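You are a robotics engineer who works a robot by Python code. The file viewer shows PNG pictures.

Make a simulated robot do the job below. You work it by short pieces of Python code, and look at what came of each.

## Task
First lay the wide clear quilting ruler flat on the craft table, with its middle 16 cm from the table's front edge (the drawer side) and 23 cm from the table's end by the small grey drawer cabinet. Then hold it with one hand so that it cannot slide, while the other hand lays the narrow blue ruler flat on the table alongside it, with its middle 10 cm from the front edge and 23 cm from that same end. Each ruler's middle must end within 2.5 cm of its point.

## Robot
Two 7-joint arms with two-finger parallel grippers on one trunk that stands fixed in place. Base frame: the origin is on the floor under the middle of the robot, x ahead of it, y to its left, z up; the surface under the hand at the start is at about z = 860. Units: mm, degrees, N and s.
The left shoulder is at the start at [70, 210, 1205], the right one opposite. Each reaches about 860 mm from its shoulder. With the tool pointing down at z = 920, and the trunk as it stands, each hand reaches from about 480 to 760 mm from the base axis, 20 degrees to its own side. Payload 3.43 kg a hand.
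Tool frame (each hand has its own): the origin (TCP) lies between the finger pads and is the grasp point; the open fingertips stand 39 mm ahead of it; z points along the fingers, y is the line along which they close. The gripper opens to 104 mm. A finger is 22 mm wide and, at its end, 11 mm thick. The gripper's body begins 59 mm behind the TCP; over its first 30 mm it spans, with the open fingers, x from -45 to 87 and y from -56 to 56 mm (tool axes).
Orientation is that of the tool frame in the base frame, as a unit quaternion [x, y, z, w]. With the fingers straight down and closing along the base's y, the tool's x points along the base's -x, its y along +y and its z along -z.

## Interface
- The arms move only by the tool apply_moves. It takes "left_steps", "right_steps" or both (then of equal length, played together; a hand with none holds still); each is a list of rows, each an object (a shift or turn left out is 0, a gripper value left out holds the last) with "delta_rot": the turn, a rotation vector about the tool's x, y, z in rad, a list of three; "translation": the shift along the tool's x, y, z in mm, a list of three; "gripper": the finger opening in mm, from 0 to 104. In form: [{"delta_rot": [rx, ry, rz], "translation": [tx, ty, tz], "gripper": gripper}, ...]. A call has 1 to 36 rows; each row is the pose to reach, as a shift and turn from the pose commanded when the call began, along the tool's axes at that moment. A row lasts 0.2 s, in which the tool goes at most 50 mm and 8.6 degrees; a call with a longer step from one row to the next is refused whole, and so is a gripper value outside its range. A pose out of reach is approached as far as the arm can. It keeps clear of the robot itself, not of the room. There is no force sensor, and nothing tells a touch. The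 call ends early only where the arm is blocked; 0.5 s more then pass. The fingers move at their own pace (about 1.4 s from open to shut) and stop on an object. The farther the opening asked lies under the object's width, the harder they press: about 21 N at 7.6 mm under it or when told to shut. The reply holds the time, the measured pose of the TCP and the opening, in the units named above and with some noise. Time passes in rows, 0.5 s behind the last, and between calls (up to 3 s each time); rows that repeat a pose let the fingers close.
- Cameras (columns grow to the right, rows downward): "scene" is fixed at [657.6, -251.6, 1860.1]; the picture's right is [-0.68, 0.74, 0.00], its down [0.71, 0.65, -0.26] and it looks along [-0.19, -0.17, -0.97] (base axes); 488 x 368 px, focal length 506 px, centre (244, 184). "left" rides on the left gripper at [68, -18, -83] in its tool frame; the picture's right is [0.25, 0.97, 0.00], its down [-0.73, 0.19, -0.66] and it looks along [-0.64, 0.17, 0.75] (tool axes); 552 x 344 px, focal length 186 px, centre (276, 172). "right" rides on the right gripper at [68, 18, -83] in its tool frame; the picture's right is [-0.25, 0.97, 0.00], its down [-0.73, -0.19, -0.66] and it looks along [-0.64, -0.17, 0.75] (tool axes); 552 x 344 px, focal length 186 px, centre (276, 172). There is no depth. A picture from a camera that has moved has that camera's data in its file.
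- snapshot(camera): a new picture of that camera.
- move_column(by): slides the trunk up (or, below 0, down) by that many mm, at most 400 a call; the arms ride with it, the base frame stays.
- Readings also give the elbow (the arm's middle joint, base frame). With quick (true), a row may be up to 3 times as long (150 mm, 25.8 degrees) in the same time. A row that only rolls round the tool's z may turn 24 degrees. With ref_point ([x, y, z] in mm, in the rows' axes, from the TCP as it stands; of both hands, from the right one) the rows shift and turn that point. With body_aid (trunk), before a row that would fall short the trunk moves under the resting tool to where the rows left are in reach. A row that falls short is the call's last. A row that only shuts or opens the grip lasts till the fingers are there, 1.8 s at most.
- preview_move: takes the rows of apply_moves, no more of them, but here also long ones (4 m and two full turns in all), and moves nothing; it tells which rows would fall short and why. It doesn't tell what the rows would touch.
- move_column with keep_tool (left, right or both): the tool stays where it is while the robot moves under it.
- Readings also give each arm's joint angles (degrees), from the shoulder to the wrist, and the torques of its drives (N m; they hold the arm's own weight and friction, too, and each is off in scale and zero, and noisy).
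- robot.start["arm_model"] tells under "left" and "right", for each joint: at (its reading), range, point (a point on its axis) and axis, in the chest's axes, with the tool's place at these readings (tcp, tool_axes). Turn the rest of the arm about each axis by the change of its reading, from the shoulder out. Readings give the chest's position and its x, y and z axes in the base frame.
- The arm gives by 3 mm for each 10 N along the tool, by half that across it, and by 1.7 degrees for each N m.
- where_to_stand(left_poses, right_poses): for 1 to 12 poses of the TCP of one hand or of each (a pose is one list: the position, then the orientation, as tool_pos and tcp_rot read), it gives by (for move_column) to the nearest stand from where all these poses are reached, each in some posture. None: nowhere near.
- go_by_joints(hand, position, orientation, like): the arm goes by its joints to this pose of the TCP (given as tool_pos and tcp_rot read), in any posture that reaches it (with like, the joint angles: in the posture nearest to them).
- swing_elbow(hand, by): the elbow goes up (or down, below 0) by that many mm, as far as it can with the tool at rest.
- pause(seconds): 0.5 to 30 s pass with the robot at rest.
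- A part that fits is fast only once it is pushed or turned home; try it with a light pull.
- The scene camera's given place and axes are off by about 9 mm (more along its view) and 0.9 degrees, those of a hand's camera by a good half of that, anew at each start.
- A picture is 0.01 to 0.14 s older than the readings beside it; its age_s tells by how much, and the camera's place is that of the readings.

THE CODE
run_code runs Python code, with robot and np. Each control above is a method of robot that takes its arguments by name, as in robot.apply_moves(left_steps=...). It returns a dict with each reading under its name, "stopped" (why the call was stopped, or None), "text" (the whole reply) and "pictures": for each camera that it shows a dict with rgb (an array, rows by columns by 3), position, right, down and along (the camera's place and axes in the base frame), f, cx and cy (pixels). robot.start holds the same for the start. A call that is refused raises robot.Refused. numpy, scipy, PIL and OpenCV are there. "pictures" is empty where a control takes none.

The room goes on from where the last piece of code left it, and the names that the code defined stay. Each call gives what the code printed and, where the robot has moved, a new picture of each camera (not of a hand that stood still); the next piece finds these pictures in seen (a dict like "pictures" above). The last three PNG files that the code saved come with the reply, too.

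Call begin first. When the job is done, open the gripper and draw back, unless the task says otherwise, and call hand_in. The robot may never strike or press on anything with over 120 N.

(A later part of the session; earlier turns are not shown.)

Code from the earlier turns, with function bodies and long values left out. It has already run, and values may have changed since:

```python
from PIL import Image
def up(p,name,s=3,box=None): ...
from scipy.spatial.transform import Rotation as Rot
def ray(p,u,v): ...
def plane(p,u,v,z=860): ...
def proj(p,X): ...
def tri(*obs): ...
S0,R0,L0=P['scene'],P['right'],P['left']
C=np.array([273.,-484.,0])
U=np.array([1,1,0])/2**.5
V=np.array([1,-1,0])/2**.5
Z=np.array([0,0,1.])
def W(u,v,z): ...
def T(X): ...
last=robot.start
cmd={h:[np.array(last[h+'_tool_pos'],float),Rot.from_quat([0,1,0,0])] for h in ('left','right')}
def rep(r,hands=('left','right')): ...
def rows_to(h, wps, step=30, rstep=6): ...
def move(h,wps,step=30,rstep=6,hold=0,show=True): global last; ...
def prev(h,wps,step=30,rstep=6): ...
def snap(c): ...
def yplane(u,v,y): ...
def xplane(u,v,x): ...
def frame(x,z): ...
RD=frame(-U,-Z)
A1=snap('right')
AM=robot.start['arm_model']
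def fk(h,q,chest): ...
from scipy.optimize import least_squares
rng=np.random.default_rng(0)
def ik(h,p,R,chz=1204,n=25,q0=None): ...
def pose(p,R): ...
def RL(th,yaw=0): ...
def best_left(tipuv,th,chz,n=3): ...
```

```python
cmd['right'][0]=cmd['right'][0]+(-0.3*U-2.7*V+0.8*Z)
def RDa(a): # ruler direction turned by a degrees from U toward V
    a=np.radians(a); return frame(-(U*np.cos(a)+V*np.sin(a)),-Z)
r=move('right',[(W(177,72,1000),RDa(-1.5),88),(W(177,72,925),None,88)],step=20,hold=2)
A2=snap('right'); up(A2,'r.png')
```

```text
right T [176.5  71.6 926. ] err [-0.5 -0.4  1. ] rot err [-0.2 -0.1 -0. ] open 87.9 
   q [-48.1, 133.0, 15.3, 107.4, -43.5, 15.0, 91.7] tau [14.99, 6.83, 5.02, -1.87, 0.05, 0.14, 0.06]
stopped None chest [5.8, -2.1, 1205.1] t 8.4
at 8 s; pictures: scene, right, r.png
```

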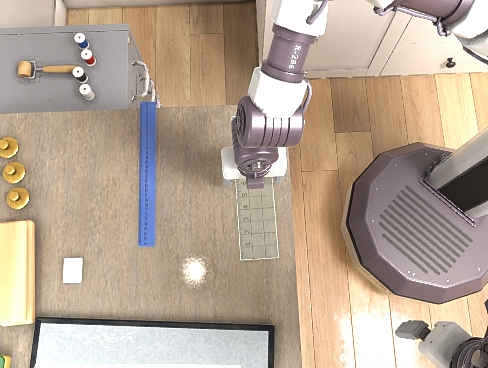

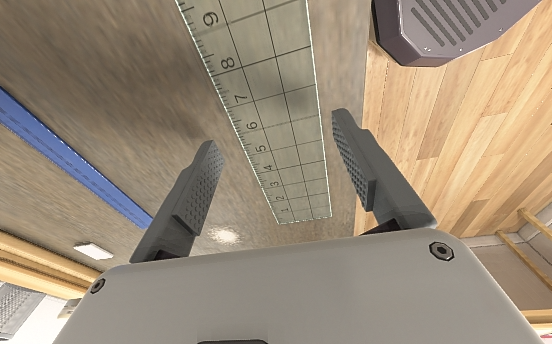

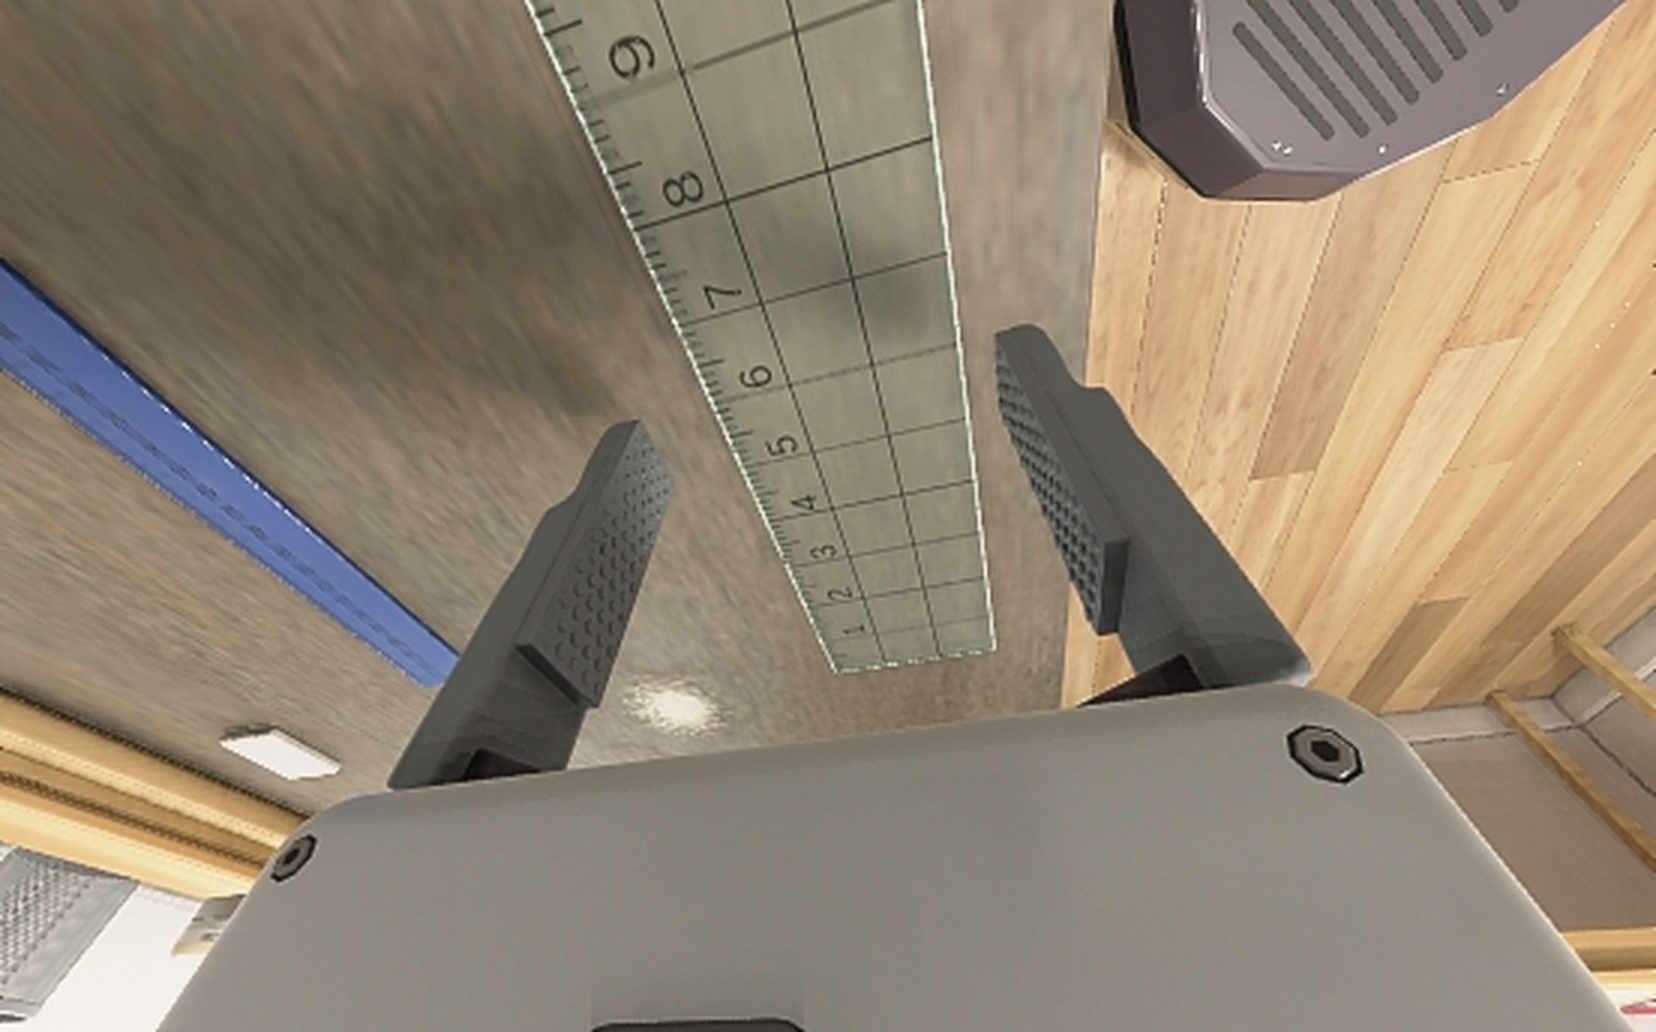

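```python
for k,q in {'farL':(530,0),'6L':(722,402),'c4':(836,672),'nearR':(919,0),'6R':(959,344),'c3':(995,649),'fe':(1100,200),'fe2':(1062,690),'b2':(424,686)}.items():
    print(k,T(plane(A2,q[0]/3,q[1]/3,862)),T(plane(A2,q[0]/3,q[1]/3,858)))
for k,a,b in (('6L',(722,402),(812,440)),('c3',(995,649),(977,596)),('c4',(836,672),(868,614)),('8R',(932,138),(923,305))):
    X,e=tri((A2,a[0]/3,a[1]/3),(A1,b[0]/3,b[1]/3));print(k,T(X),e)
for q in ((638,420),(676,482),(997,335),(999,410)):
    print('tip',T(plane(A2,q[0]/3,q[1]/3,926-36)))
```

```text
farL [ 90.4 111.7 862. ] [ 89.9 113.2 858. ]
6L [181.7 106.1 862. ] [183.7 107.4 858. ]
c4 [327.1 103.8 862. ] [333.  105.1 858. ]
nearR [107.5  38.4 862. ] [107.5  37.9 858. ]
6R [179.6  36.1 862. ] [181.6  35.6 858. ]
c3 [326.   31.4 862. ] [331.9  30.7 858. ]
fe [151.5   1.2 862. ] [152.7  -0.3 858. ]
fe2 [367.3   1.  862. ] [374.4  -0.5 858. ]
b2 [292.9 296.7 862. ] [298.  303.2 858. ]
6L [170.1  98.3 882.9] [np.float64(1.1), np.float64(1.1)]
c3 [323.8  30.8 863.1] [np.float64(0.9), np.float64(0.9)]
c4 [313.8 100.8 871. ] [np.float64(0.2), np.float64(0.2)]
8R [132.4  36.4 850.1] [np.float64(0.4), np.float64(0.4)]
tip [167.6 118.6 890. ]
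tip [187.7 117.2 890. ]
tip [165.7  31.8 890. ]
tip [185.1  31.9 890. ]
at 8 s; pictures: none, as the robot has not moved
```

```python
def jac_force(h,r,r0):
    q=np.array(r[h+'_joint angles']);ch=np.array(r['chest position'])
    p0=fk(h,q,ch)[0]; J=np.array([(fk(h,q+np.eye(7)[i]*0.1,ch)[0]-p0)/np.radians(0.1)/1000 for i in range(7)])
    dt=np.array(r[h+'_joint torques'])-np.array(r0[h+'_joint torques'])
    w=np.array([1,1,1,1,2,2,2])
    F=np.linalg.lstsq(J*w[:,None],-dt*w,rcond=None)[0]
    return np.array([F@U,F@V,F[2]])
r0=move('right',[(W(177,69,905),None,None)],step=10,hold=1)
for z in (902,900,898,896,894,892,890,888):
    r=move('right',[(W(177,69,z),None,None)],hold=1,show=False)
    e=r['right_tool_pos'][2]-z
    print(z,T(r['right_tool_pos']),round(e,1),jac_force('right',r,r0),r['right_joint torques'])
    if e>2.2: break
A3=snap('right'); up(A3,'r.png',s=5,box=(150,60,430,240))
```

```text
right T [175.9  69.7 905.9] err [-1.1  0.7  0.9] rot err [-0.2 -0.1 -0. ] open 87.9 
   q [-51.5, 132.9, 15.8, 107.1, -41.8, 12.7, 92.1] tau [14.49, 6.5, 5.36, -1.44, 0.11, 0.03, 0.03]
stopped None chest [6.1, -2.3, 1205.1] t 9.3
902 [175.9  69.9 901.6] -0.4 [-0.1  0.3  0.2] [14.27, 7.12, 5.22, -1.24, 0.13, 0.04, 0.11]
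900 [177.1  69.8 900.6] 0.6 [ 0.3  0.2 -0.9] [14.76, 6.76, 5.1, -1.61, 0.11, 0.17, 0.04]
898 [177.1  69.6 898.4] 0.4 [-0.1  0.4 -1.5] [14.89, 7.14, 5.54, -1.43, 0.12, 0.11, 0.08]
896 [176.8  70.2 897.8] 1.8 [ 0.8  1.7 -2.3] [14.96, 6.2, 5.46, -0.66, -0.05, 0.27, 0.13]
894 [177.   69.8 897.5] 3.5 [-0.9  0.4  3.4] [13.33, 6.38, 5.02, -1.2, 0.4, 0.2, 0.05]
at 12 s; pictures: scene, right, r.png
```

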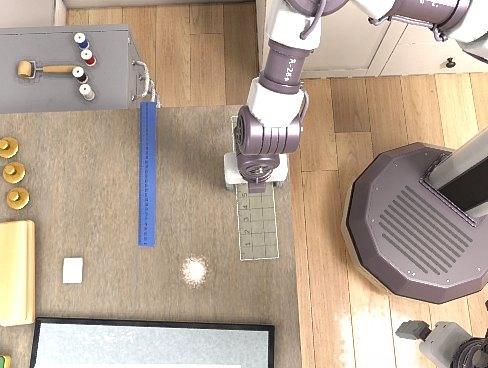

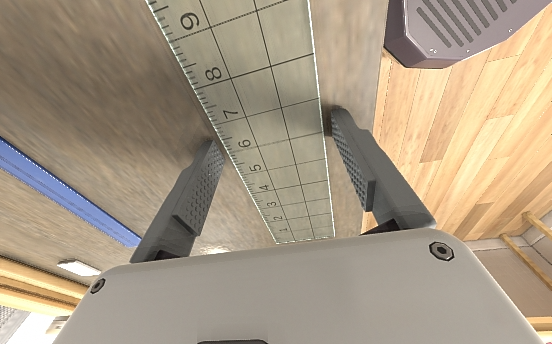

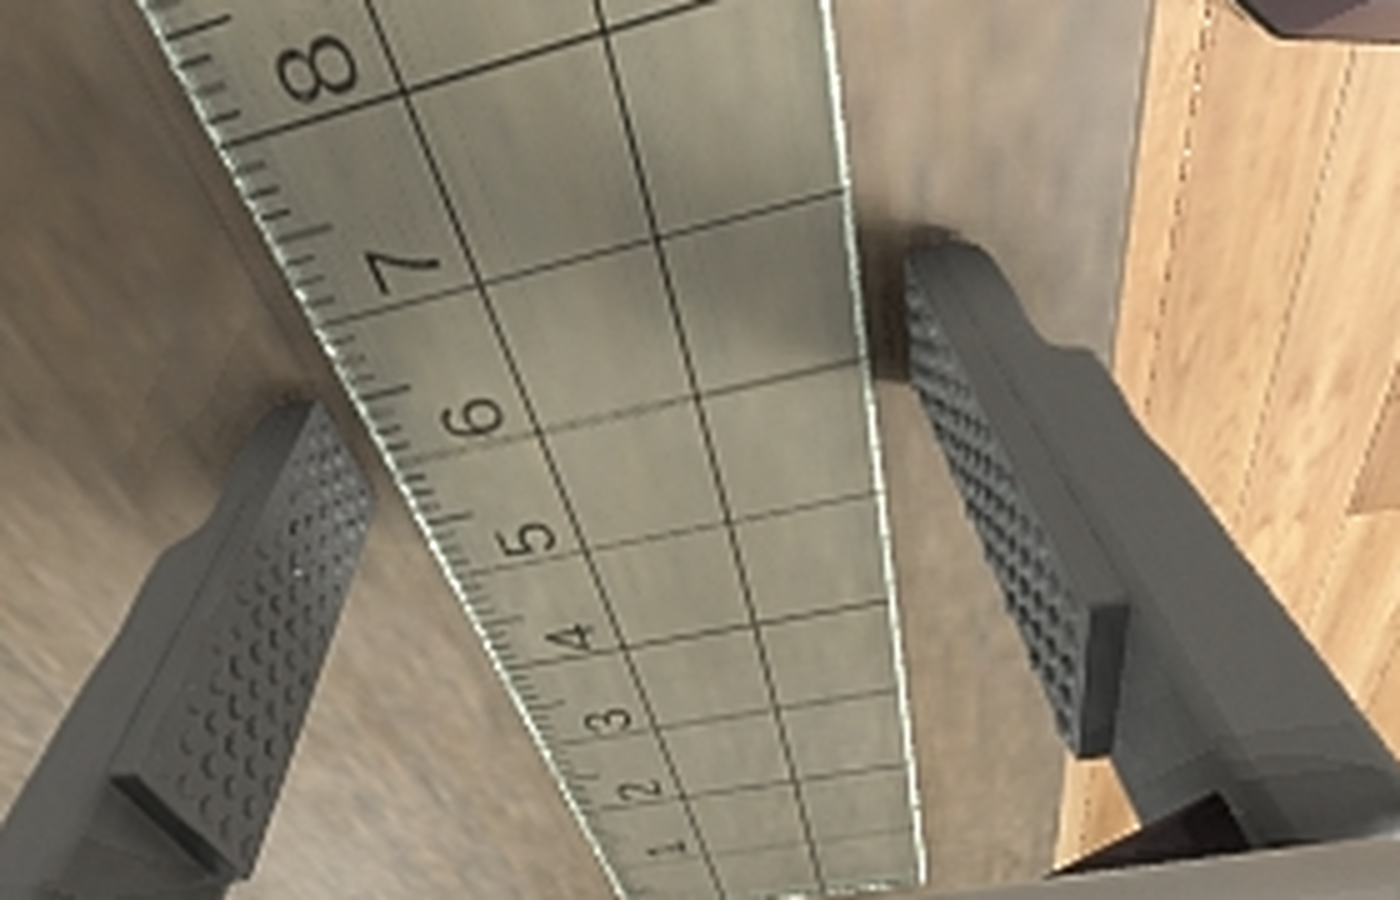

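```python
r=move('right',[(None,None,66)],hold=2)
A4=snap('right')
r=move('right',[(W(177,69,903),None,None)],step=3,hold=2)
A5=snap('right')
def side(ps,name,box=(150,60,430,240),s=3):
    t=[np.array(Image.fromarray(p['rgb']).crop(box).resize(((box[2]-box[0])*s,(box[3]-box[1])*s),Image.LANCZOS)) for p in ps]
    Image.fromarray(np.hstack(t)).save(name)
side([A4,A5],'r.png',box=(150,30,430,260))
```

```text
right T [178.2  70.  896.2] err [1.2 1.  2.2] rot err [ 0.  -0.1 -0. ] open 75.9 
   q [-53.4, 133.1, 16.2, 106.6, -40.9, 11.6, 92.3] tau [14.84, 5.91, 5.04, -1.38, 0.01, 0.25, 0.06]
stopped None chest [6.1, -2.2, 1205.1] t 13.5
right T [177.3  70.  904.8] err [0.3 1.  1.8] rot err [-0.1 -0.  -0. ] open 75.9 
   q [-51.9, 133.0, 15.9, 107.0, -41.7, 12.5, 92.2] tau [15.23, 7.4, 5.37, -1.81, -0.06, 0.13, 0.1]
stopped None chest [6.2, -2.3, 1205.1] t 14.6
at 15 s; pictures: scene, right, r.png
```

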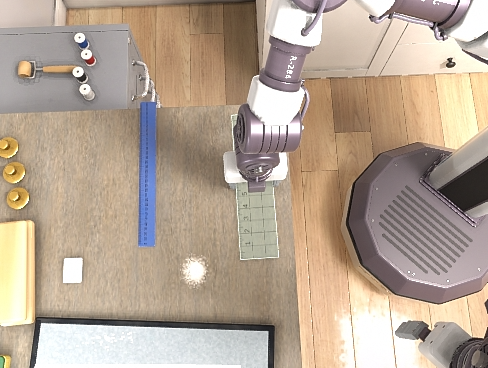

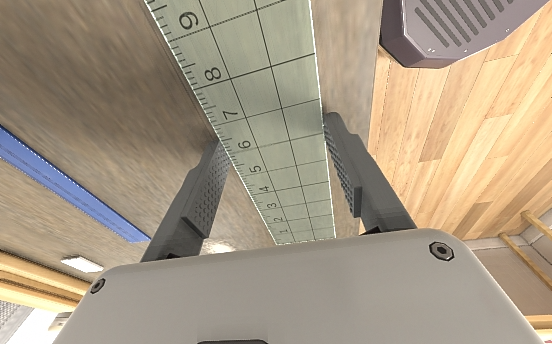

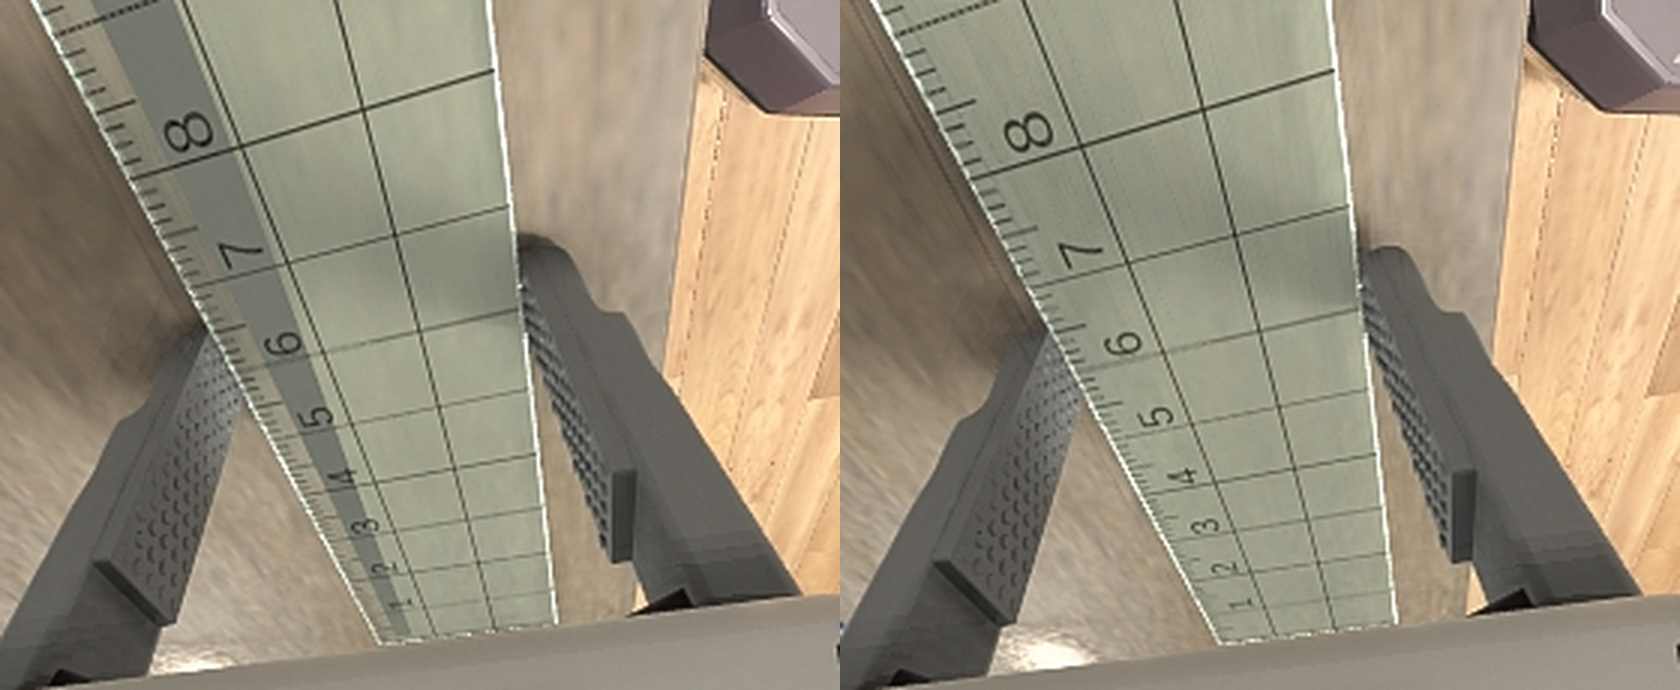

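```python
import cv2
def Hfit(px,xy):
    H,_=cv2.findHomography(np.array(px,float),np.array(xy,float)); 
    f=lambda q:(lambda w:w[:2]/w[2])(H@np.array([q[0],q[1],1.]))
    return f
# ruler coords: a along +U from its middle, b along +V from its middle
h,w=152.4,38.1
f1=Hfit([(873,5),(664,86),(977,596),(868,614)],[(-h,-w),(-h,w),(h,-w),(h,w)])
print('A1 front',f1((1001,5)),f1((1031,700)),'end',f1((565,0)),f1((0,226)),'blue',f1((622,621)),f1((194,90)),f1((128,119)))
fs=Hfit([(802,343),(695,350),(836,772),(722,780)],[(-h,-w),(-h,w),(h,-w),(h,w)])
print('S0 corner',fs((857,311)),'front',fs((905,1100)),'end',fs((0,341)),'blue',[fs(q) for q in ((465,739),(415,741),(467,306),(421,307))])
f3=Hfit([(846,190),(865,358),(883,492),(892,601),(906,765),(405,92),(483,286),(541,434),(586,550),(624,647),(688,797),(657,240),(697,398),(728,521),(603,32)],
 [(-25.4,-w),(0,-w),(25.4,-w),(50.8,-w),(101.6,-w),(-50.8,12.7),(-25.4,12.7),(0,12.7),(25.4,12.7),(50.8,12.7),(101.6,12.7),(-25.4,-12.7),(0,-12.7),(25.4,-12.7),(-50.8,-12.7)])
print('A3 front',f3((1156,0)),f3((1113,370)),f3((1060,860)),'tips',f3((322,400)),f3((376,495)),f3((906,260)),f3((908,380)))
```

```text
A1 front [-140.9  -78.3] [296.6 -66.8] end [-181.5   59. ] [-187.3  328.6] blue [115.1 212.7] [-198.1  202.7] [-198.6  235.6]
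S0 corner [-173.9  -79.1] front [363.1 -65.4] end [-193.4  530.4] blue [array([113.1, 208.2]), array([112.1, 241.6]), array([-197. ,  198.7]), array([-198.5,  231.5])]
A3 front [-37.4 -74.8] [ 11.2 -73.6] [149.7 -71.2] tips [-14.2  43.7] [ 4.7 43.7] [-13.7 -45.1] [  5.2 -44.1]
at 15 s; pictures: none, as the robot has not moved
```

```python
C=C+3*U-3.7*V
print(prev('right',[(W(227.5,161,910),RDa(-0.2),None),(W(227.5,161,894),None,None),(W(227.5,161,960),None,None)])['text'])
r=move('right',[(W(174,73,910),None,None),(W(227.5,161,910),RDa(-0.2),None),(W(227.5,161,902),None,None)],step=12,hold=2)
A6=snap('right'); S6=snap('scene'); up(S6,'s.png',s=4,box=(100,80,340,330)); up(A6,'r.png')
```

```text
every row is in reach
right T [226.7 161.5 901.5] err [-0.8  0.5 -0.5] rot err [-0.1  0.2  0.3] open 75.9 
   q [-63.6, 142.6, 19.4, 79.5, -39.2, 28.8, 87.4] tau [18.95, 4.87, 4.23, -3.33, -0.02, 0.18, 0.05]
stopped None chest [6.2, -1.8, 1205.0] t 17.6
at 18 s; pictures: scene, right, s.png, r.png
```

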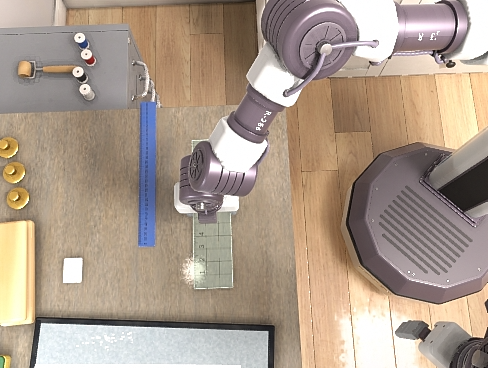

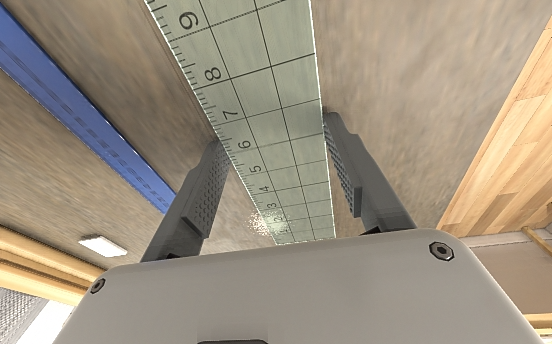

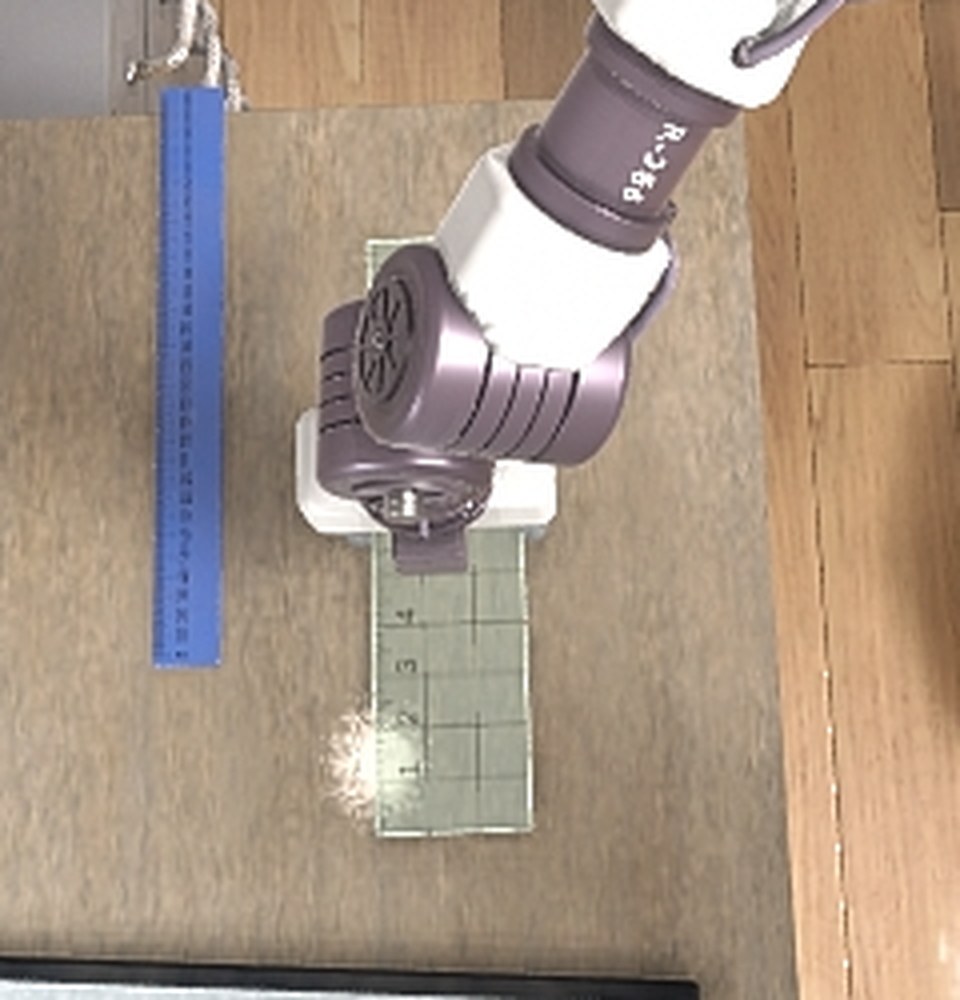

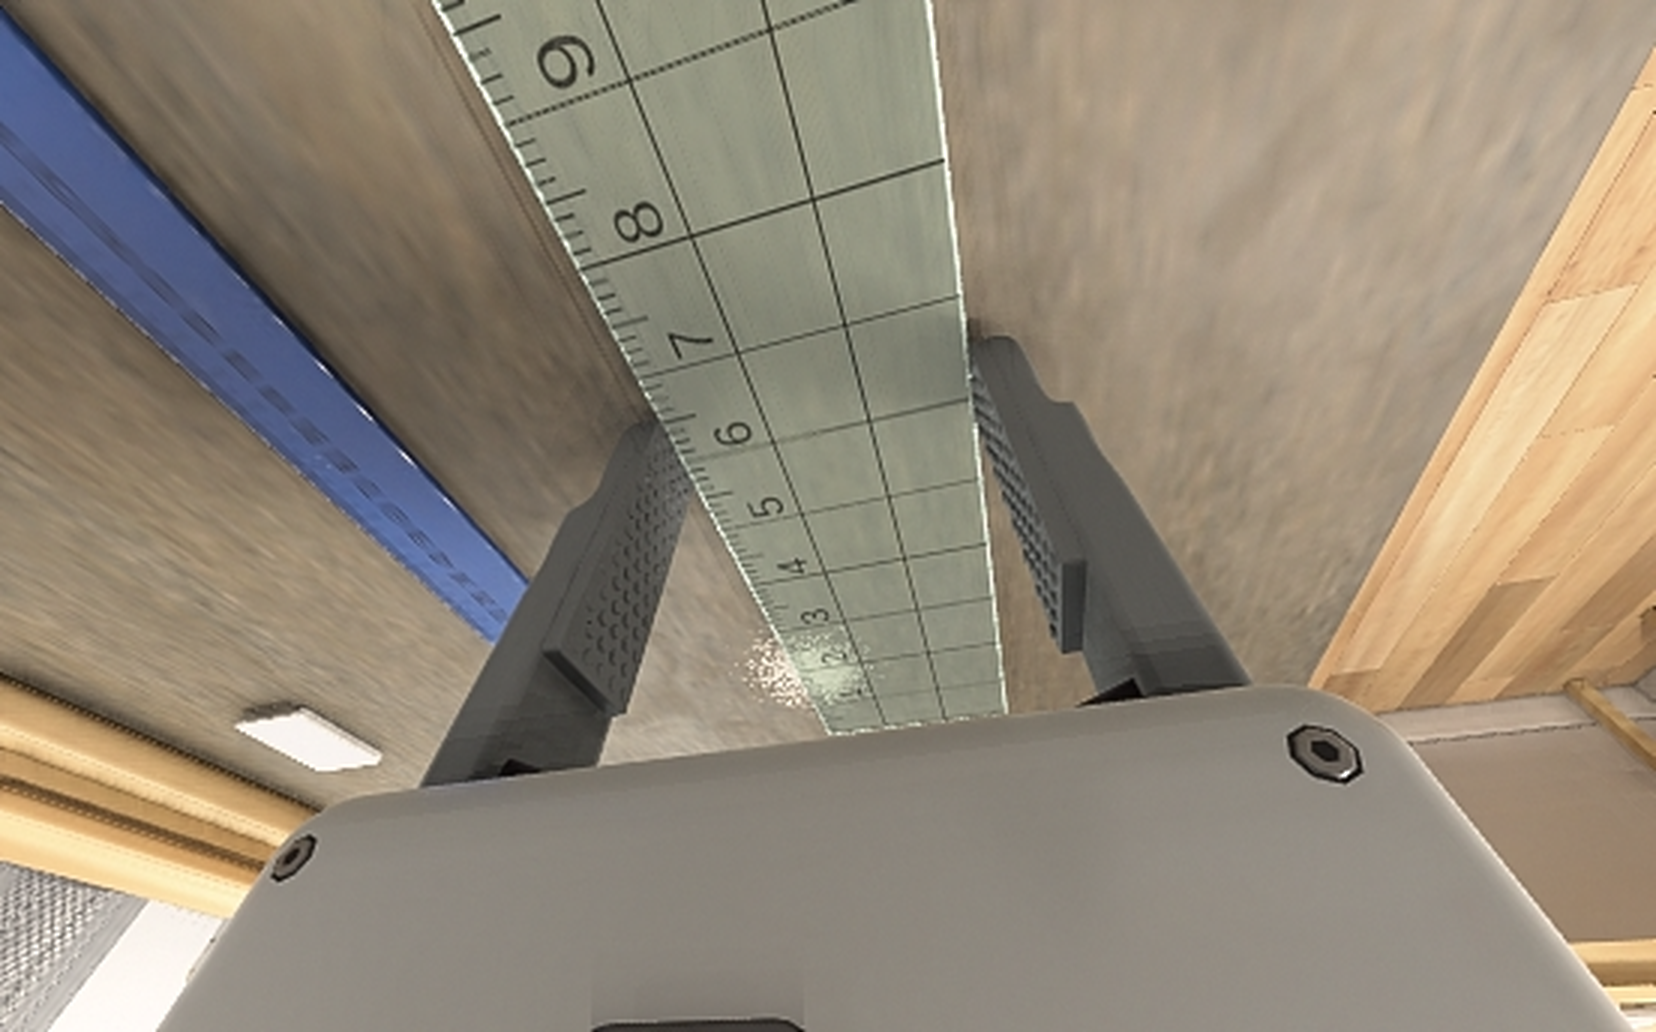

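```python
for z in (898,896,895,894,893):
    r=move('right',[(W(227.5,161,z),None,None)],hold=1,show=False)
    e=r['right_tool_pos'][2]-z
    print(z,T(r['right_tool_pos']),round(e,1))
    if e>1.3: break
r=move('right',[(W(227.5,161,z+1),None,86)],hold=1)
r=move('right',[(W(227.5,161,915),None,None)],step=8,show=False)
r=move('right',[(W(170,130,990),None,None),(W(80,110,1050),None,104)],step=25,hold=2)
A7=snap('right'); S7=snap('scene'); up(S7,'s.png',s=4,box=(100,80,340,330)); up(A7,'r.png')
```

```text
898 [227.8 162.5 897.6] -0.4
896 [228.4 161.7 896.4] 0.4
895 [229.8 162.  894.4] -0.6
894 [228.2 162.4 894.1] 0.1
893 [228.2 162.2 894. ] 1.0
right T [228.2 162.5 896.5] err [0.7 1.5 2.5] rot err [0.  0.  0.2] open 85.6 
   q [-64.5, 142.6, 19.7, 79.1, -38.7, 28.4, 87.5] tau [16.69, 4.08, 3.92, -1.88, 0.26, 0.42, 0.06]
stopped None chest [5.3, -2.5, 1204.8] t 21.5
right T [  81.   110.6 1049.6] err [ 1.   0.6 -0.4] rot err [0. 0. 0.] open 104.0 
   q [-20.4, 129.3, 0.9, 103.2, -57.3, 29.9, 74.9] tau [11.32, 13.45, 5.64, -2.93, -0.05, 0.12, 0.07]
stopped None chest [5.3, -2.9, 1204.8] t 25.1
at 25 s; pictures: scene, right, s.png, r.png
```

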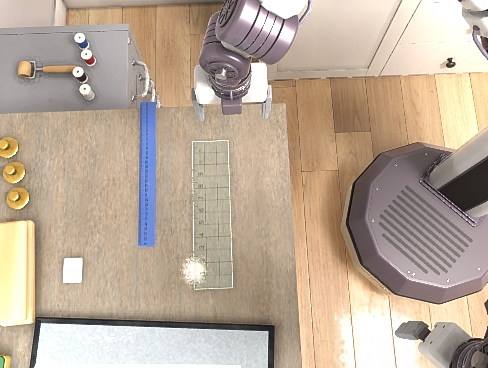

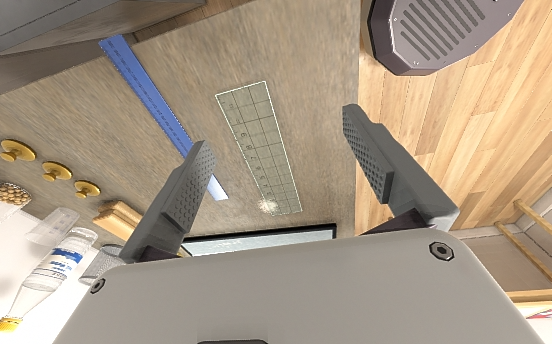

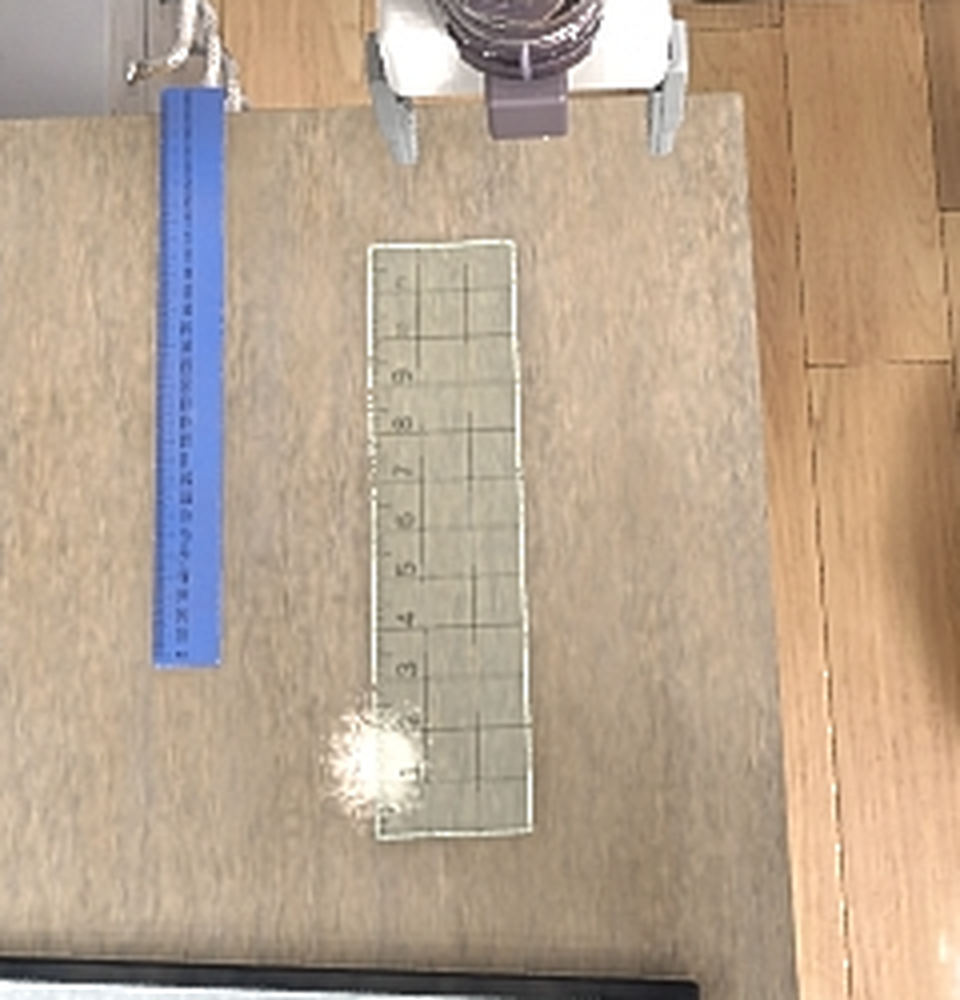

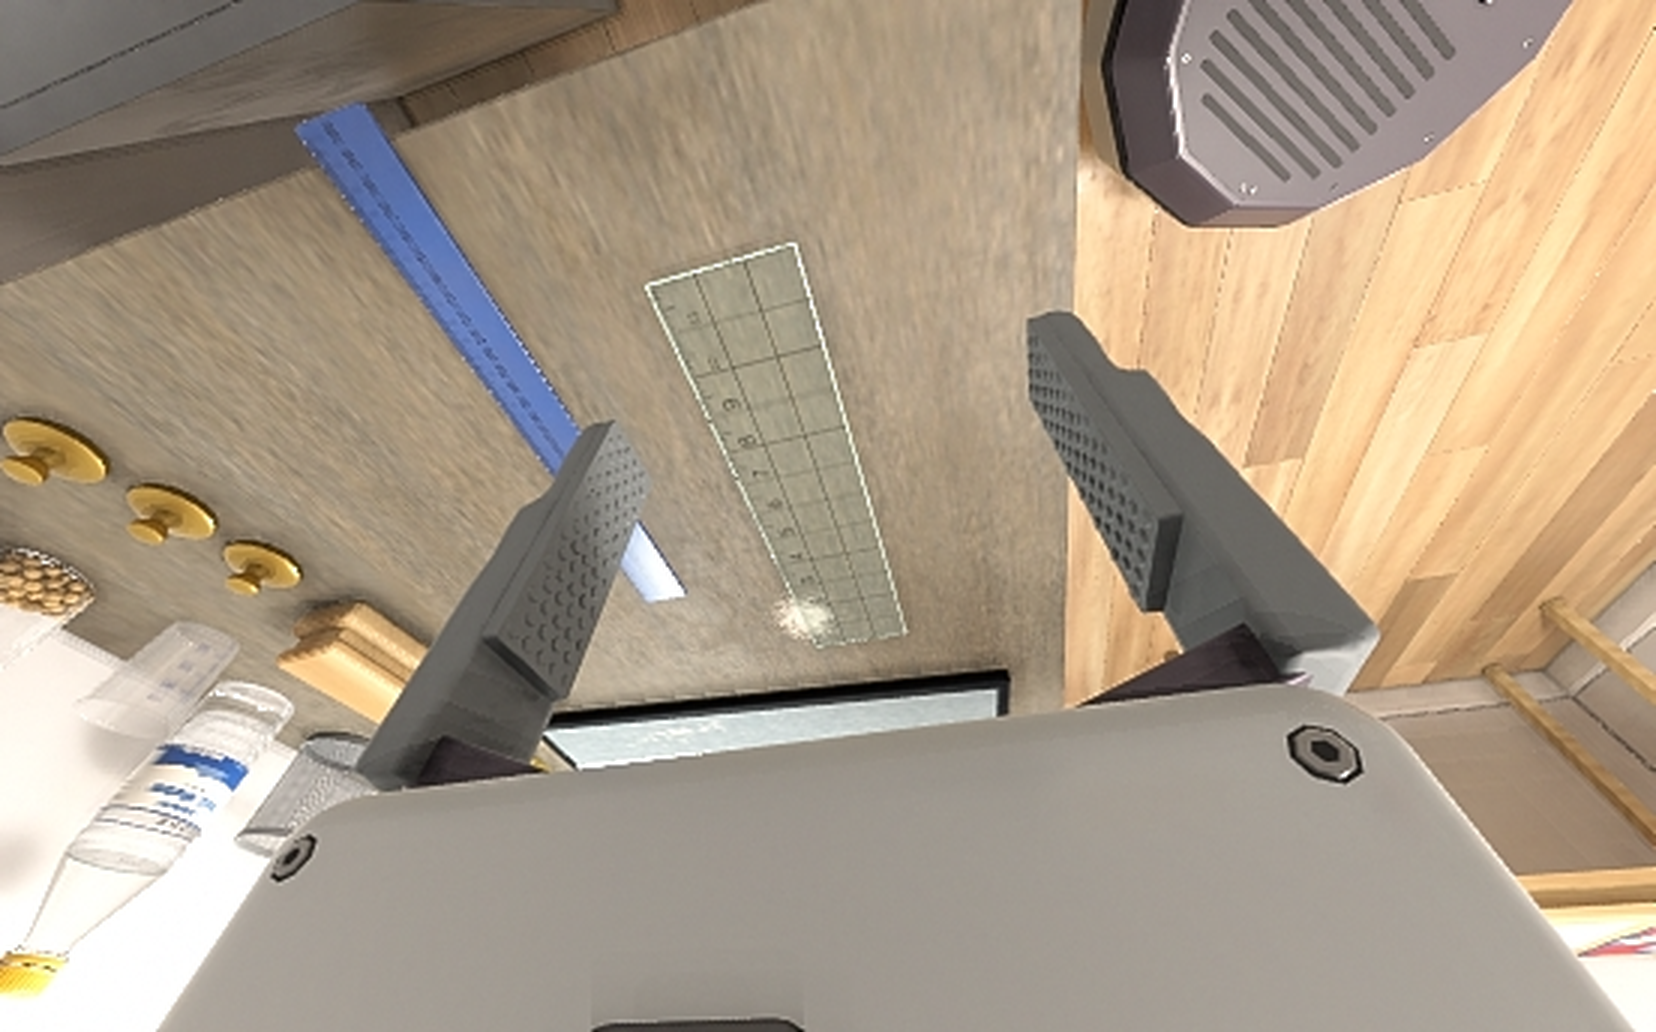

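```python
q4=[(-152.4,-38.1),(-152.4,38.1),(152.4,-38.1),(152.4,38.1)]
fs=Hfit([(513,241),(368,245),(532,831),(378,837)],q4)
print('scene: corner',fs((742,93)),'front',fs((801,1000)),'end',fs((0,120)))
f7=Hfit([(795,243),(646,287),(905,633),(820,648)],q4)
print('hand: front',f7((1080,0)),f7((1064,700)),'end',f7((765,0)),f7((0,287)),'blue',[f7(q) for q in ((364,103),(296,125),(686,596),(647,601))])
for chz in (1204,1150,1100):
    print('chest',chz)
    for u in (90,140):
        sols=ik('right',W(u,296,884),RD,chz,n=4,q0=np.array([70,32,15,25,10,-100,-90.]))
        for o in sols[:2]: print('  ',u,round(o[0],1),o[1],o[2])
```

```text
scene: corner [-231.6 -163.6] front [ 238.5 -167.1] end [-226.8  231.2]
hand: front [-201.4 -164.1] [ 307.7 -176.9] end [-229.1  -51.7] [-227.7  330.1] blue [array([-240.6,  111.1]), array([-241.6,  142.8]), array([ 57.9, 119.9]), array([ 55. , 151.7])]
chest 1204
   90 0.0 [  57.9   35.3   17.7   32.6   16.2  -97.2 -100. ] [  79.2   -2.  1077.5]
   90 0.0 [ 56.4  35.8  20.7  34.7   3.9 -98.1 -89.4] [  72.1   -3.6 1071.8]
   140 0.0 [ 60.4  32.9  17.   30.    0.8 -95.6 -82.4] [  97.1   -1.4 1084.8]
   140 0.0 [ 62.7  35.8  17.9  24.3 -21.8 -92.7 -62.6] [  83.     5.6 1100.4]
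chest 1150
   90 0.0 [  58.6   36.8   20.9   40.8   -2.6 -106.1  -84.1] [  69.6    1.1 1029.7]
   90 10.1 [100.4  39.1 144.   30.5  53.5  53.3 139.5] [  66.9   21.5 1173.9]
   140 0.0 [  62.2   33.5   16.6   37.    -1.5 -104.1  -80.4] [  96.5    1.9 1040.1]
   140 13.9 [ 99.2  34.7 144.   29.3  54.5  52.3 145.3] [  94.4   19.2 1171.3]
chest 1100
   90 0.0 [  62.9   37.9   18.7   42.9   -3.  -111.8  -83.7] [  70.4    7.9 1000.7]
   90 8.4 [107.8  38.8 144.   33.3  51.6  59.3 136.8] [  65.1   17.7 1158.2]
   140 0.0 [  66.2   34.3   13.9   39.4    0.1 -109.9  -81.8] [  97.9    7.6 1010.2]
   140 0.0 [  66.4   34.4   17.    38.9   -8.7 -109.8  -74.6] [  95.8    8.3 1011.6]
at 25 s; pictures: none, as the robot has not moved
```

```python
def ik_near(h,p,R,chz,q0,m=4):
    lim=np.array(AM[h]['range']); chest=np.array([5,-2.5,chz]); lo,hi=lim[:,0]+m,lim[:,1]-m
    def f(q):
        a=fk(h,q,chest); return np.r_[a[0]-p,300*(R.inv()*a[1]).as_rotvec(),0.02*(q-q0),0.05*np.maximum(0,q-(hi-10)),0.05*np.maximum(0,lo+10-q)]
    r=least_squares(f,np.clip(q0,lo+.1,hi-.1),bounds=(lo,hi),max_nfev=80)
    return round(np.linalg.norm(r.fun[:6]),1),r.x,T(fk(h,r.x,chest)[2][3])
for chz in (1204,1150):
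    q=np.array([60,34,18,33,0,-96,-82.]);print(chz)
    for uvz in ((100,296,950),(100,296,884),(100,296,910),(80,230,910),(70,160,910),(60,95,905),(120,95,895),(188,95,895),(188,95,884),(150,95,1000)):
        e,q,el=ik_near('right',W(*uvz),RD,chz,q); print('  ',uvz,e,q,el)
for chz in (1204,1170,1150,1120):
    for th in (52,55,58):
        print(chz,th,*best_left((352,145),th,chz,n=1))
```

```text
1204
   (100, 296, 950) 0.0 [  59.9   36.3   19.4   41.3   -1.5 -107.5  -84.1] [  75.6    2.8 1088.6]
   (100, 296, 884) 0.0 [ 56.7  35.4  21.1  34.5  -1.2 -97.9 -84.3] [  74.9   -3.2 1072.3]
   (100, 296, 910) 0.0 [  57.5   35.7   20.7   38.    -1.3 -102.1  -84.2] [  75.1   -1.6 1076.5]
   (80, 230, 910) 31.4 [  43.2   31.5   29.    60.7    0.2 -111.   -86.9] [  65.   -36.7 1007.3]
   (70, 160, 910) 81.3 [  28.8   23.9   36.3   82.     0.  -111.   -87.5] [ 58.8 -96.7 937.9]
   (60, 95, 905) 107.0 [  15.3   14.    41.6  103.7   -0.  -111.   -88.4] [  52.6 -180.   882.5]
   (120, 95, 895) 98.2 [  17.9   12.4   33.6  101.4   -0.  -111.   -80.5] [  74.6 -176.4  885.3]
   (188, 95, 895) 92.2 [  22.9   11.2   24.7   96.4    0.  -111.   -71.9] [ 104.1 -162.5  896.4]
   (188, 95, 884) 84.7 [  22.5   11.    24.7   95.9    0.  -111.   -71.9] [ 103.4 -164.6  895.1]
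   (150, 95, 1000) 165.6 [  24.6   14.4   28.5  103.2   -0.  -111.   -76.6] [  93.5 -143.4  906. ]
1150
   (100, 296, 950) 0.1 [  70.9   39.7   26.2   31.5  -39.7 -111.   -52.1] [  63.7   17.6 1089.2]
   (100, 296, 884) 0.0 [  64.6   40.    24.7   28.7  -38.4 -101.9  -52.6] [  57.4   11.9 1061.8]
   (100, 296, 910) 0.0 [  68.3   40.8   24.7   27.1  -43.  -104.4  -48.6] [  56.2   16.  1079.5]
   (80, 230, 910) 28.2 [  73.5   45.5   32.6   12.9  -80.  -111.   -15.6] [  27.3   20.  1107.4]
   (70, 160, 910) 86.4 [  75.3   47.5   30.8    6.   -80.  -111.   -14.8] [  16.8   20.2 1117.3]
   (60, 95, 905) 143.2 [  70.9   47.9   34.     6.   -80.  -111.   -15.8] [  10.9   17.6 1100.2]
   (120, 95, 895) 135.8 [  72.6   40.2   31.     6.   -80.  -111.    -7.8] [  59.6   19.  1096.8]
   (188, 95, 895) 121.7 [  75.1   32.1   27.6    6.   -80.  -111.     0.7] [ 112.1   13.9 1100.7]
   (188, 95, 884) 119.7 [  74.1   32.    28.1    6.   -80.  -111.     0.7] [ 111.9   13.2 1095.6]
   (150, 95, 1000) 157.4 [  84.7   37.4   23.7    6.   -80.  -111.    -4. ] [  84.2   21.4 1152.4]
1204 52 14.2 [  68.3  -20.   -84.4   41.3  -26.8  -16.7 -106.7   -9.9]
1204 55 11.2 [ 68.7 -20.  -92.   45.9 -20.2 -24.4 -95.5  -1.8]
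1204 58 2.3 [  64.5  -20.   -84.9   42.5  -17.4  -20.  -109.    -6. ]
1170 52 12.4 [ 73.  -19.9 -87.4  47.3 -29.  -24.2 -93.8  -3.4]
1170 55 7.1 [ 73.9 -20.  -93.2  48.6 -24.2 -24.8 -88.7  -1.6]
1170 58 0.0 [ 69.2 -19.9 -87.6  47.9 -19.8 -27.4 -98.4  -1.1]
1150 52 14.4 [ 74.1 -20.  -85.   50.6 -31.6 -31.2 -89.7   1.3]
1150 55 0.0 [  71.5  -20.   -80.2   44.9  -28.8  -20.8 -104.8   -8.4]
1150 58 0.1 [ 71.8 -20.  -87.9  50.5 -22.1 -31.2 -93.3   1.4]
1120 52 6.8 [ 76.7 -19.9 -80.2  47.7 -35.8 -23.3 -96.3  -6.4]
1120 55 0.6 [ 78.1 -20.  -87.2  49.6 -30.7 -24.4 -89.1  -3.2]
1120 58 0.1 [ 74.6 -18.7 -84.6  53.1 -26.5 -30.1 -93.2  -1.1]
at 25 s; pictures: none, as the robot has not moved
```

```python
def RT(th,xs=1): # closing axis along U, fingers leaning outward (toward +V) by th
    th=np.radians(th); return frame(xs*(V*np.cos(th)+Z*np.sin(th)), V*np.sin(th)-Z*np.cos(th))
for chz in (1150,):
    q=np.array([100,39,140,30,53,53,139.]);print(chz)
    for uvz in ((100,285,884),(100,270,884),(100,250,884),(100,250,910),(80,200,910),(70,160,910),(60,95,905),(120,95,895),(188,95,895),(188,95,884),(150,95,1000)):
        e,q,el=ik_near('right',W(*uvz),RD,chz,q); print('  ',uvz,e,q,el)
    for xs in (1,-1):
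        q=np.array([100,39,130,50,53,43,139-90*xs]); 
        for uvz in ((140,310,940),(140,310,900),(140,260,900)):
            e,q,el=ik_near('right',W(*uvz),RT(20,xs),chz,q); print(' drag',xs,uvz,e,q,el)
```

```text
1150
   (100, 285, 884) 5.8 [100.6  38.1 143.   31.3  56.4  53.1 142.3] [  73.    21.4 1175.7]
   (100, 270, 884) 0.0 [101.4  36.1 137.   34.7  61.2  48.2 145.3] [  82.4   20.  1183. ]
   (100, 250, 884) 0.0 [104.4  29.4 127.2  48.6  62.1  37.9 141.6] [ 117.1   11.9 1206.8]
   (100, 250, 910) 0.0 [107.7  29.1 125.9  49.2  63.5  40.1 142. ] [ 115.8    8.9 1223.9]
   (80, 200, 910) 0.0 [110.3  19.9 115.8  72.9  63.5  27.6 130. ] [ 163.3  -11.2 1250.8]
   (70, 160, 910) 0.0 [111.   14.8 111.8  86.8  63.7  21.7 122.2] [ 189.7  -25.1 1260.4]
   (60, 95, 905) 0.0 [111.2   8.8 108.5 105.6  63.5  14.5 110.7] [ 221.   -43.9 1266.6]
   (120, 95, 895) 0.0 [110.2   2.4 113.  103.9  62.2  14.1 119.4] [ 256.   -65.6 1261.3]
   (188, 95, 895) 0.0 [110.5  -3.9 117.4  99.6  61.2  16.  130.2] [ 285.8  -92.1 1262.1]
   (188, 95, 884) 0.0 [109.3  -3.6 118.1  99.3  60.7  14.9 130.3] [ 286.6  -89.4 1254.5]
   (150, 95, 1000) 0.0 [122.1  -2.7 108.8 102.   66.4  27.9 125.2] [ 257.  -107.8 1331.2]
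 drag 1 (140, 310, 940) 0.0 [110.2  19.3 123.6  59.   46.   23.4  44.9] [ 169.5  -12.4 1247.4]
 drag 1 (140, 310, 900) 0.0 [105.7  19.9 125.5  58.3  44.1  20.1  45.1] [ 171.7   -6.5 1221.6]
 drag 1 (140, 260, 900) 0.0 [109.   11.7 122.2  77.3  44.1  10.8  39.6] [ 212.5  -31.9 1246.8]
 drag -1 (140, 310, 940) 129.3 [137.2  33.6 143.   87.2  13.9  15.1 168. ] [  48.5  -33.7 1343.5]
 drag -1 (140, 310, 900) 135.7 [132.9  34.8 143.   88.1  17.3  10.  168. ] [  51.7  -22.  1323.9]
 drag -1 (140, 260, 900) 119.3 [136.1  34.1 143.   96.6  16.    5.8 168. ] [  48.7  -30.3 1338.1]
at 25 s; pictures: none, as the robot has not moved
```

```python
for chz in (1150,):
    q=np.array([95,45,-135,30,-60,48,44.]);print(chz)
    for uvz in ((100,285,884),(100,270,884),(100,250,884),(100,250,910),(80,200,910),(70,160,910),(60,95,905),(120,95,895),(188,95,895),(188,95,884),(150,95,1000),(80,110,1050),(80,110,1100)):
        e,q,el=ik_near('right',W(*uvz),RD,chz,q); print('  ',uvz,e,q,el)
    for xs in (1,-1):
        q=np.array([100,55,-130,50,-53,33,44-90*xs]); 
        for uvz in ((140,310,940),(140,310,900),(140,260,900)):
            e,q,el=ik_near('right',W(*uvz),RT(20,xs),chz,q); print(' drag',xs,uvz,e,q,el)
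```

```text
1150
   (100, 285, 884) 13.2 [  96.4   41.  -143.    21.9  -70.5   46.1   32.7] [  92.4   20.4 1157.3]
   (100, 270, 884) 2.5 [  96.7   40.9 -143.    22.5  -72.3   46.3   31.9] [  92.9   20.3 1159.2]
   (100, 250, 884) 0.0 [ 103.6   48.9 -134.7   41.1  -72.9   31.4   38.6] [  44.8   21.1 1188.3]
   (100, 250, 910) 0.0 [ 107.    48.1 -136.8   40.6  -75.6   32.9   37.1] [  46.7   19.2 1203.1]
   (80, 200, 910) 0.0 [ 118.3   61.1 -135.4   68.7  -76.    19.6   49.7] [ -38.5    5.  1221.6]
   (70, 160, 910) 0.0 [ 125.    67.9 -136.3   83.4  -78.1   13.9   56.9] [ -80.8   -8.5 1220.3]
   (60, 95, 905) 2.4 [ 136.2   75.3 -143.   103.1  -80.     8.6   68.5] [-125.9  -28.5 1211.5]
   (120, 95, 895) 0.0 [ 125.2   66.9 -136.3  102.3  -74.2    9.9   76.4] [ -76.2   -7.5 1223.8]
   (188, 95, 895) 0.0 [ 119.    56.6 -132.8   98.3  -70.    12.8   83.2] [ -12.7    7.3 1236.1]
   (188, 95, 884) 0.0 [ 117.5   56.5 -133.    98.1  -68.7   11.9   83.2] [ -11.1    8.8 1230.8]
   (150, 95, 1000) 0.0 [ 140.    57.6 -140.9   99.9  -80.    22.8   77.9] [ -49.8  -21.8 1293.2]
   (80, 110, 1050) 68.9 [ 144.5   61.6 -143.    95.9  -80.    21.8   70.9] [ -76.5  -28.6 1286.7]
   (80, 110, 1100) 94.0 [ 148.9   58.5 -143.    95.7  -80.    25.1   72.8] [ -70.8  -37.7 1310. ]
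 drag 1 (140, 310, 940) 0.0 [ 111.9   50.  -133.6   52.   -63.    12.3  -40.4] [  32.2   15.5 1222.2]
 drag 1 (140, 310, 900) 0.0 [ 106.9   50.7 -132.7   52.6  -58.6   10.8  -38.6] [  32.1   19.2 1201. ]
 drag 1 (140, 260, 900) 0.0 [ 112.9   58.  -131.2   72.9  -62.4    0.4  -30.1] [ -15.4   11.9 1212.5]
 drag -1 (140, 310, 940) 0.0 [ 111.9   50.  -133.6   52.   -63.    12.3  139.6] [  32.3   15.5 1222.2]
 drag -1 (140, 310, 900) 0.0 [ 106.9   50.7 -132.7   52.6  -58.6   10.8  141.4] [  32.2   19.2 1201. ]
 drag -1 (140, 260, 900) 0.0 [ 112.9   58.  -131.2   73.   -62.4    0.4  149.9] [ -15.4   11.9 1212.5]
at 25 s; pictures: none, as the robot has not moved
```

```python
e,qt,el=ik_near('right',W(130,130,1040),RD,1204,np.array([135,57,-138,95,-75,22,77.]));print(e,qt,el)
q0=np.array(last['right_joint angles'])
for s in np.linspace(0,1,7):
    a=fk('right',q0+(qt-q0)*s,np.array([5,-2.5,1204]))
    print(round(s,2),'tcp',T(a[0]),'z',a[1].apply([0,0,1]),'elbow',T(a[2][3]),'wrist',T(a[2][5]))
```

```text
0.0 [ 136.6   58.6 -141.7   90.9  -80.    22.1   68.8] [ -49.1  -16.  1334.2]
0.0 tcp [  80.3  106.5 1051.5] z [ 0. -0. -1.] elbow [ -70.1  -63.6 1404.9] wrist [  79.5  105.8 1251. ]
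0.17 tcp [ -19.   103.4 1031.3] z [ 0.1  0.1 -1. ] elbow [-169.4  -98.  1359.9] wrist [ -47.8  104.1 1228.7]
0.33 tcp [-29.   76.2 963.4] z [ 0.1  0.3 -0.9] elbow [-213.1 -102.9 1279. ] wrist [ -89.6   96.  1152.5]
0.5 tcp [ 31.8  54.9 910.4] z [ 0.1  0.4 -0.9] elbow [-197.2  -75.1 1210.8] wrist [ -45.9  100.7 1088.4]
0.67 tcp [106.   51.8 903.6] z [ 0.   0.5 -0.9] elbow [-142.4  -32.4 1194.3] wrist [  37.9  113.4 1080.7]
0.83 tcp [146.4  77.8 945.4] z [-0.   0.3 -1. ] elbow [ -82.5   -3.8 1241.5] wrist [ 108.6  125.5 1135.4]
1.0 tcp [ 130.  130. 1040.] z [ 0.  0. -1.] elbow [ -49.1  -16.  1334.2] wrist [ 129.9  130.  1239.5]
at 25 s; pictures: none, as the robot has not moved
```

```python
r=robot.move_column(by=100); last=r
for h in cmd: cmd[h][0]=cmd[h][0]+100*Z
rep(r)
e,qt,el=ik_near('right',W(150,150,1110),RD,1304,np.array([135,57,-138,95,-75,22,77.]),m=6);print(e,qt,el)
try:
    r=robot.go_by_joints(hand='right',position=W(150,150,1110).tolist(),orientation=RD.as_quat().tolist(),like=qt.tolist()); last=r
    cmd['right']=[W(150,150,1110),RD]; rep(r); print(r['text'])
except robot.Refused as ex: print('refused',ex)
```

```text
left T [ 505.3 -161.7 1248.6] err [ 0.8  0.4 -0.7] rot err [-0.1  0.   0. ] open 103.8 
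   q [126.5, 0.0, -107.0, 75.8, -83.9, 39.3, 162.4] tau [19.72, 4.09, 5.66, -4.85, 0.31, 0.46, 0.15]
right T [  80.   111.2 1148.6] err [ 0.   1.2 -1.4] rot err [0. 0. 0.] open 104.0 
   q [-20.2, 129.6, 0.4, 103.2, -56.9, 30.0, 74.9] tau [11.39, 13.49, 5.85, -2.5, -0.07, 0.15, 0.09]
stopped None chest [5.5, -3.2, 1304.2] t 26.9
0.0 [ 127.5   56.1 -138.    84.4  -76.5   21.3   67.3] [ -21.5   -2.6 1417.5]
left T [ 503.7 -161.6 1250.6] err [-0.8  0.5  1.3] rot err [-0.1  0.   0. ] open 103.8 
   q [126.3, 0.2, -106.6, 76.3, -83.8, 38.9, 162.9] tau [19.48, 3.71, 4.84, -5.29, 0.42, 0.4, 0.14]
right T [ 149.7  150.1 1109.9] err [-0.3  0.1 -0.1] rot err [-0.3  0.  -0.3] open 104.0 
   q [126.9, 57.0, -135.6, 85.2, -78.3, 20.3, 67.2] tau [14.58, -9.1, 7.11, -1.77, -0.09, 0.02, 0.14]
stopped None chest [5.9, -2.0, 1304.8] t 32.1
clock: 32.1
left_tool_pos: [514.4, -8.8, 1250.6]
left_tcp_rot: [0.0, 1.0, 0.001, 0.0]
left_opening: 103.8
left_joint angles: [126.3, 0.2, -106.6, 76.3, -83.8, 38.9, 162.9]
left_joint torques: [19.48, 3.71, 4.84, -5.29, 0.42, 0.4, 0.14]
left_elbow: [359.8, 184.2, 1509.6]
right_tool_pos: [484.5, -479.5, 1109.9]
right_tcp_rot: [-0.385, 0.923, 0.002, -0.001]
right_opening: 104.0
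right_joint angles: [126.9, 57.0, -135.6, 85.2, -78.3, 20.3, 67.2]
right_joint torques: [14.58, -9.1, 7.11, -1.77, -0.09, 0.02, 0.14]
right_elbow: [252.7, -494.5, 1416.0]
trunk travel left (down, up): [-800.0, 140.0]
chest position: [5.9, -2.0, 1304.8]
chest axes: [[1.0, 0.0, -0.004], [0.0, 1.0, 0.0022], [0.004, -0.0022, 1.0]]
at 32 s; pictures: scene, right, left
```

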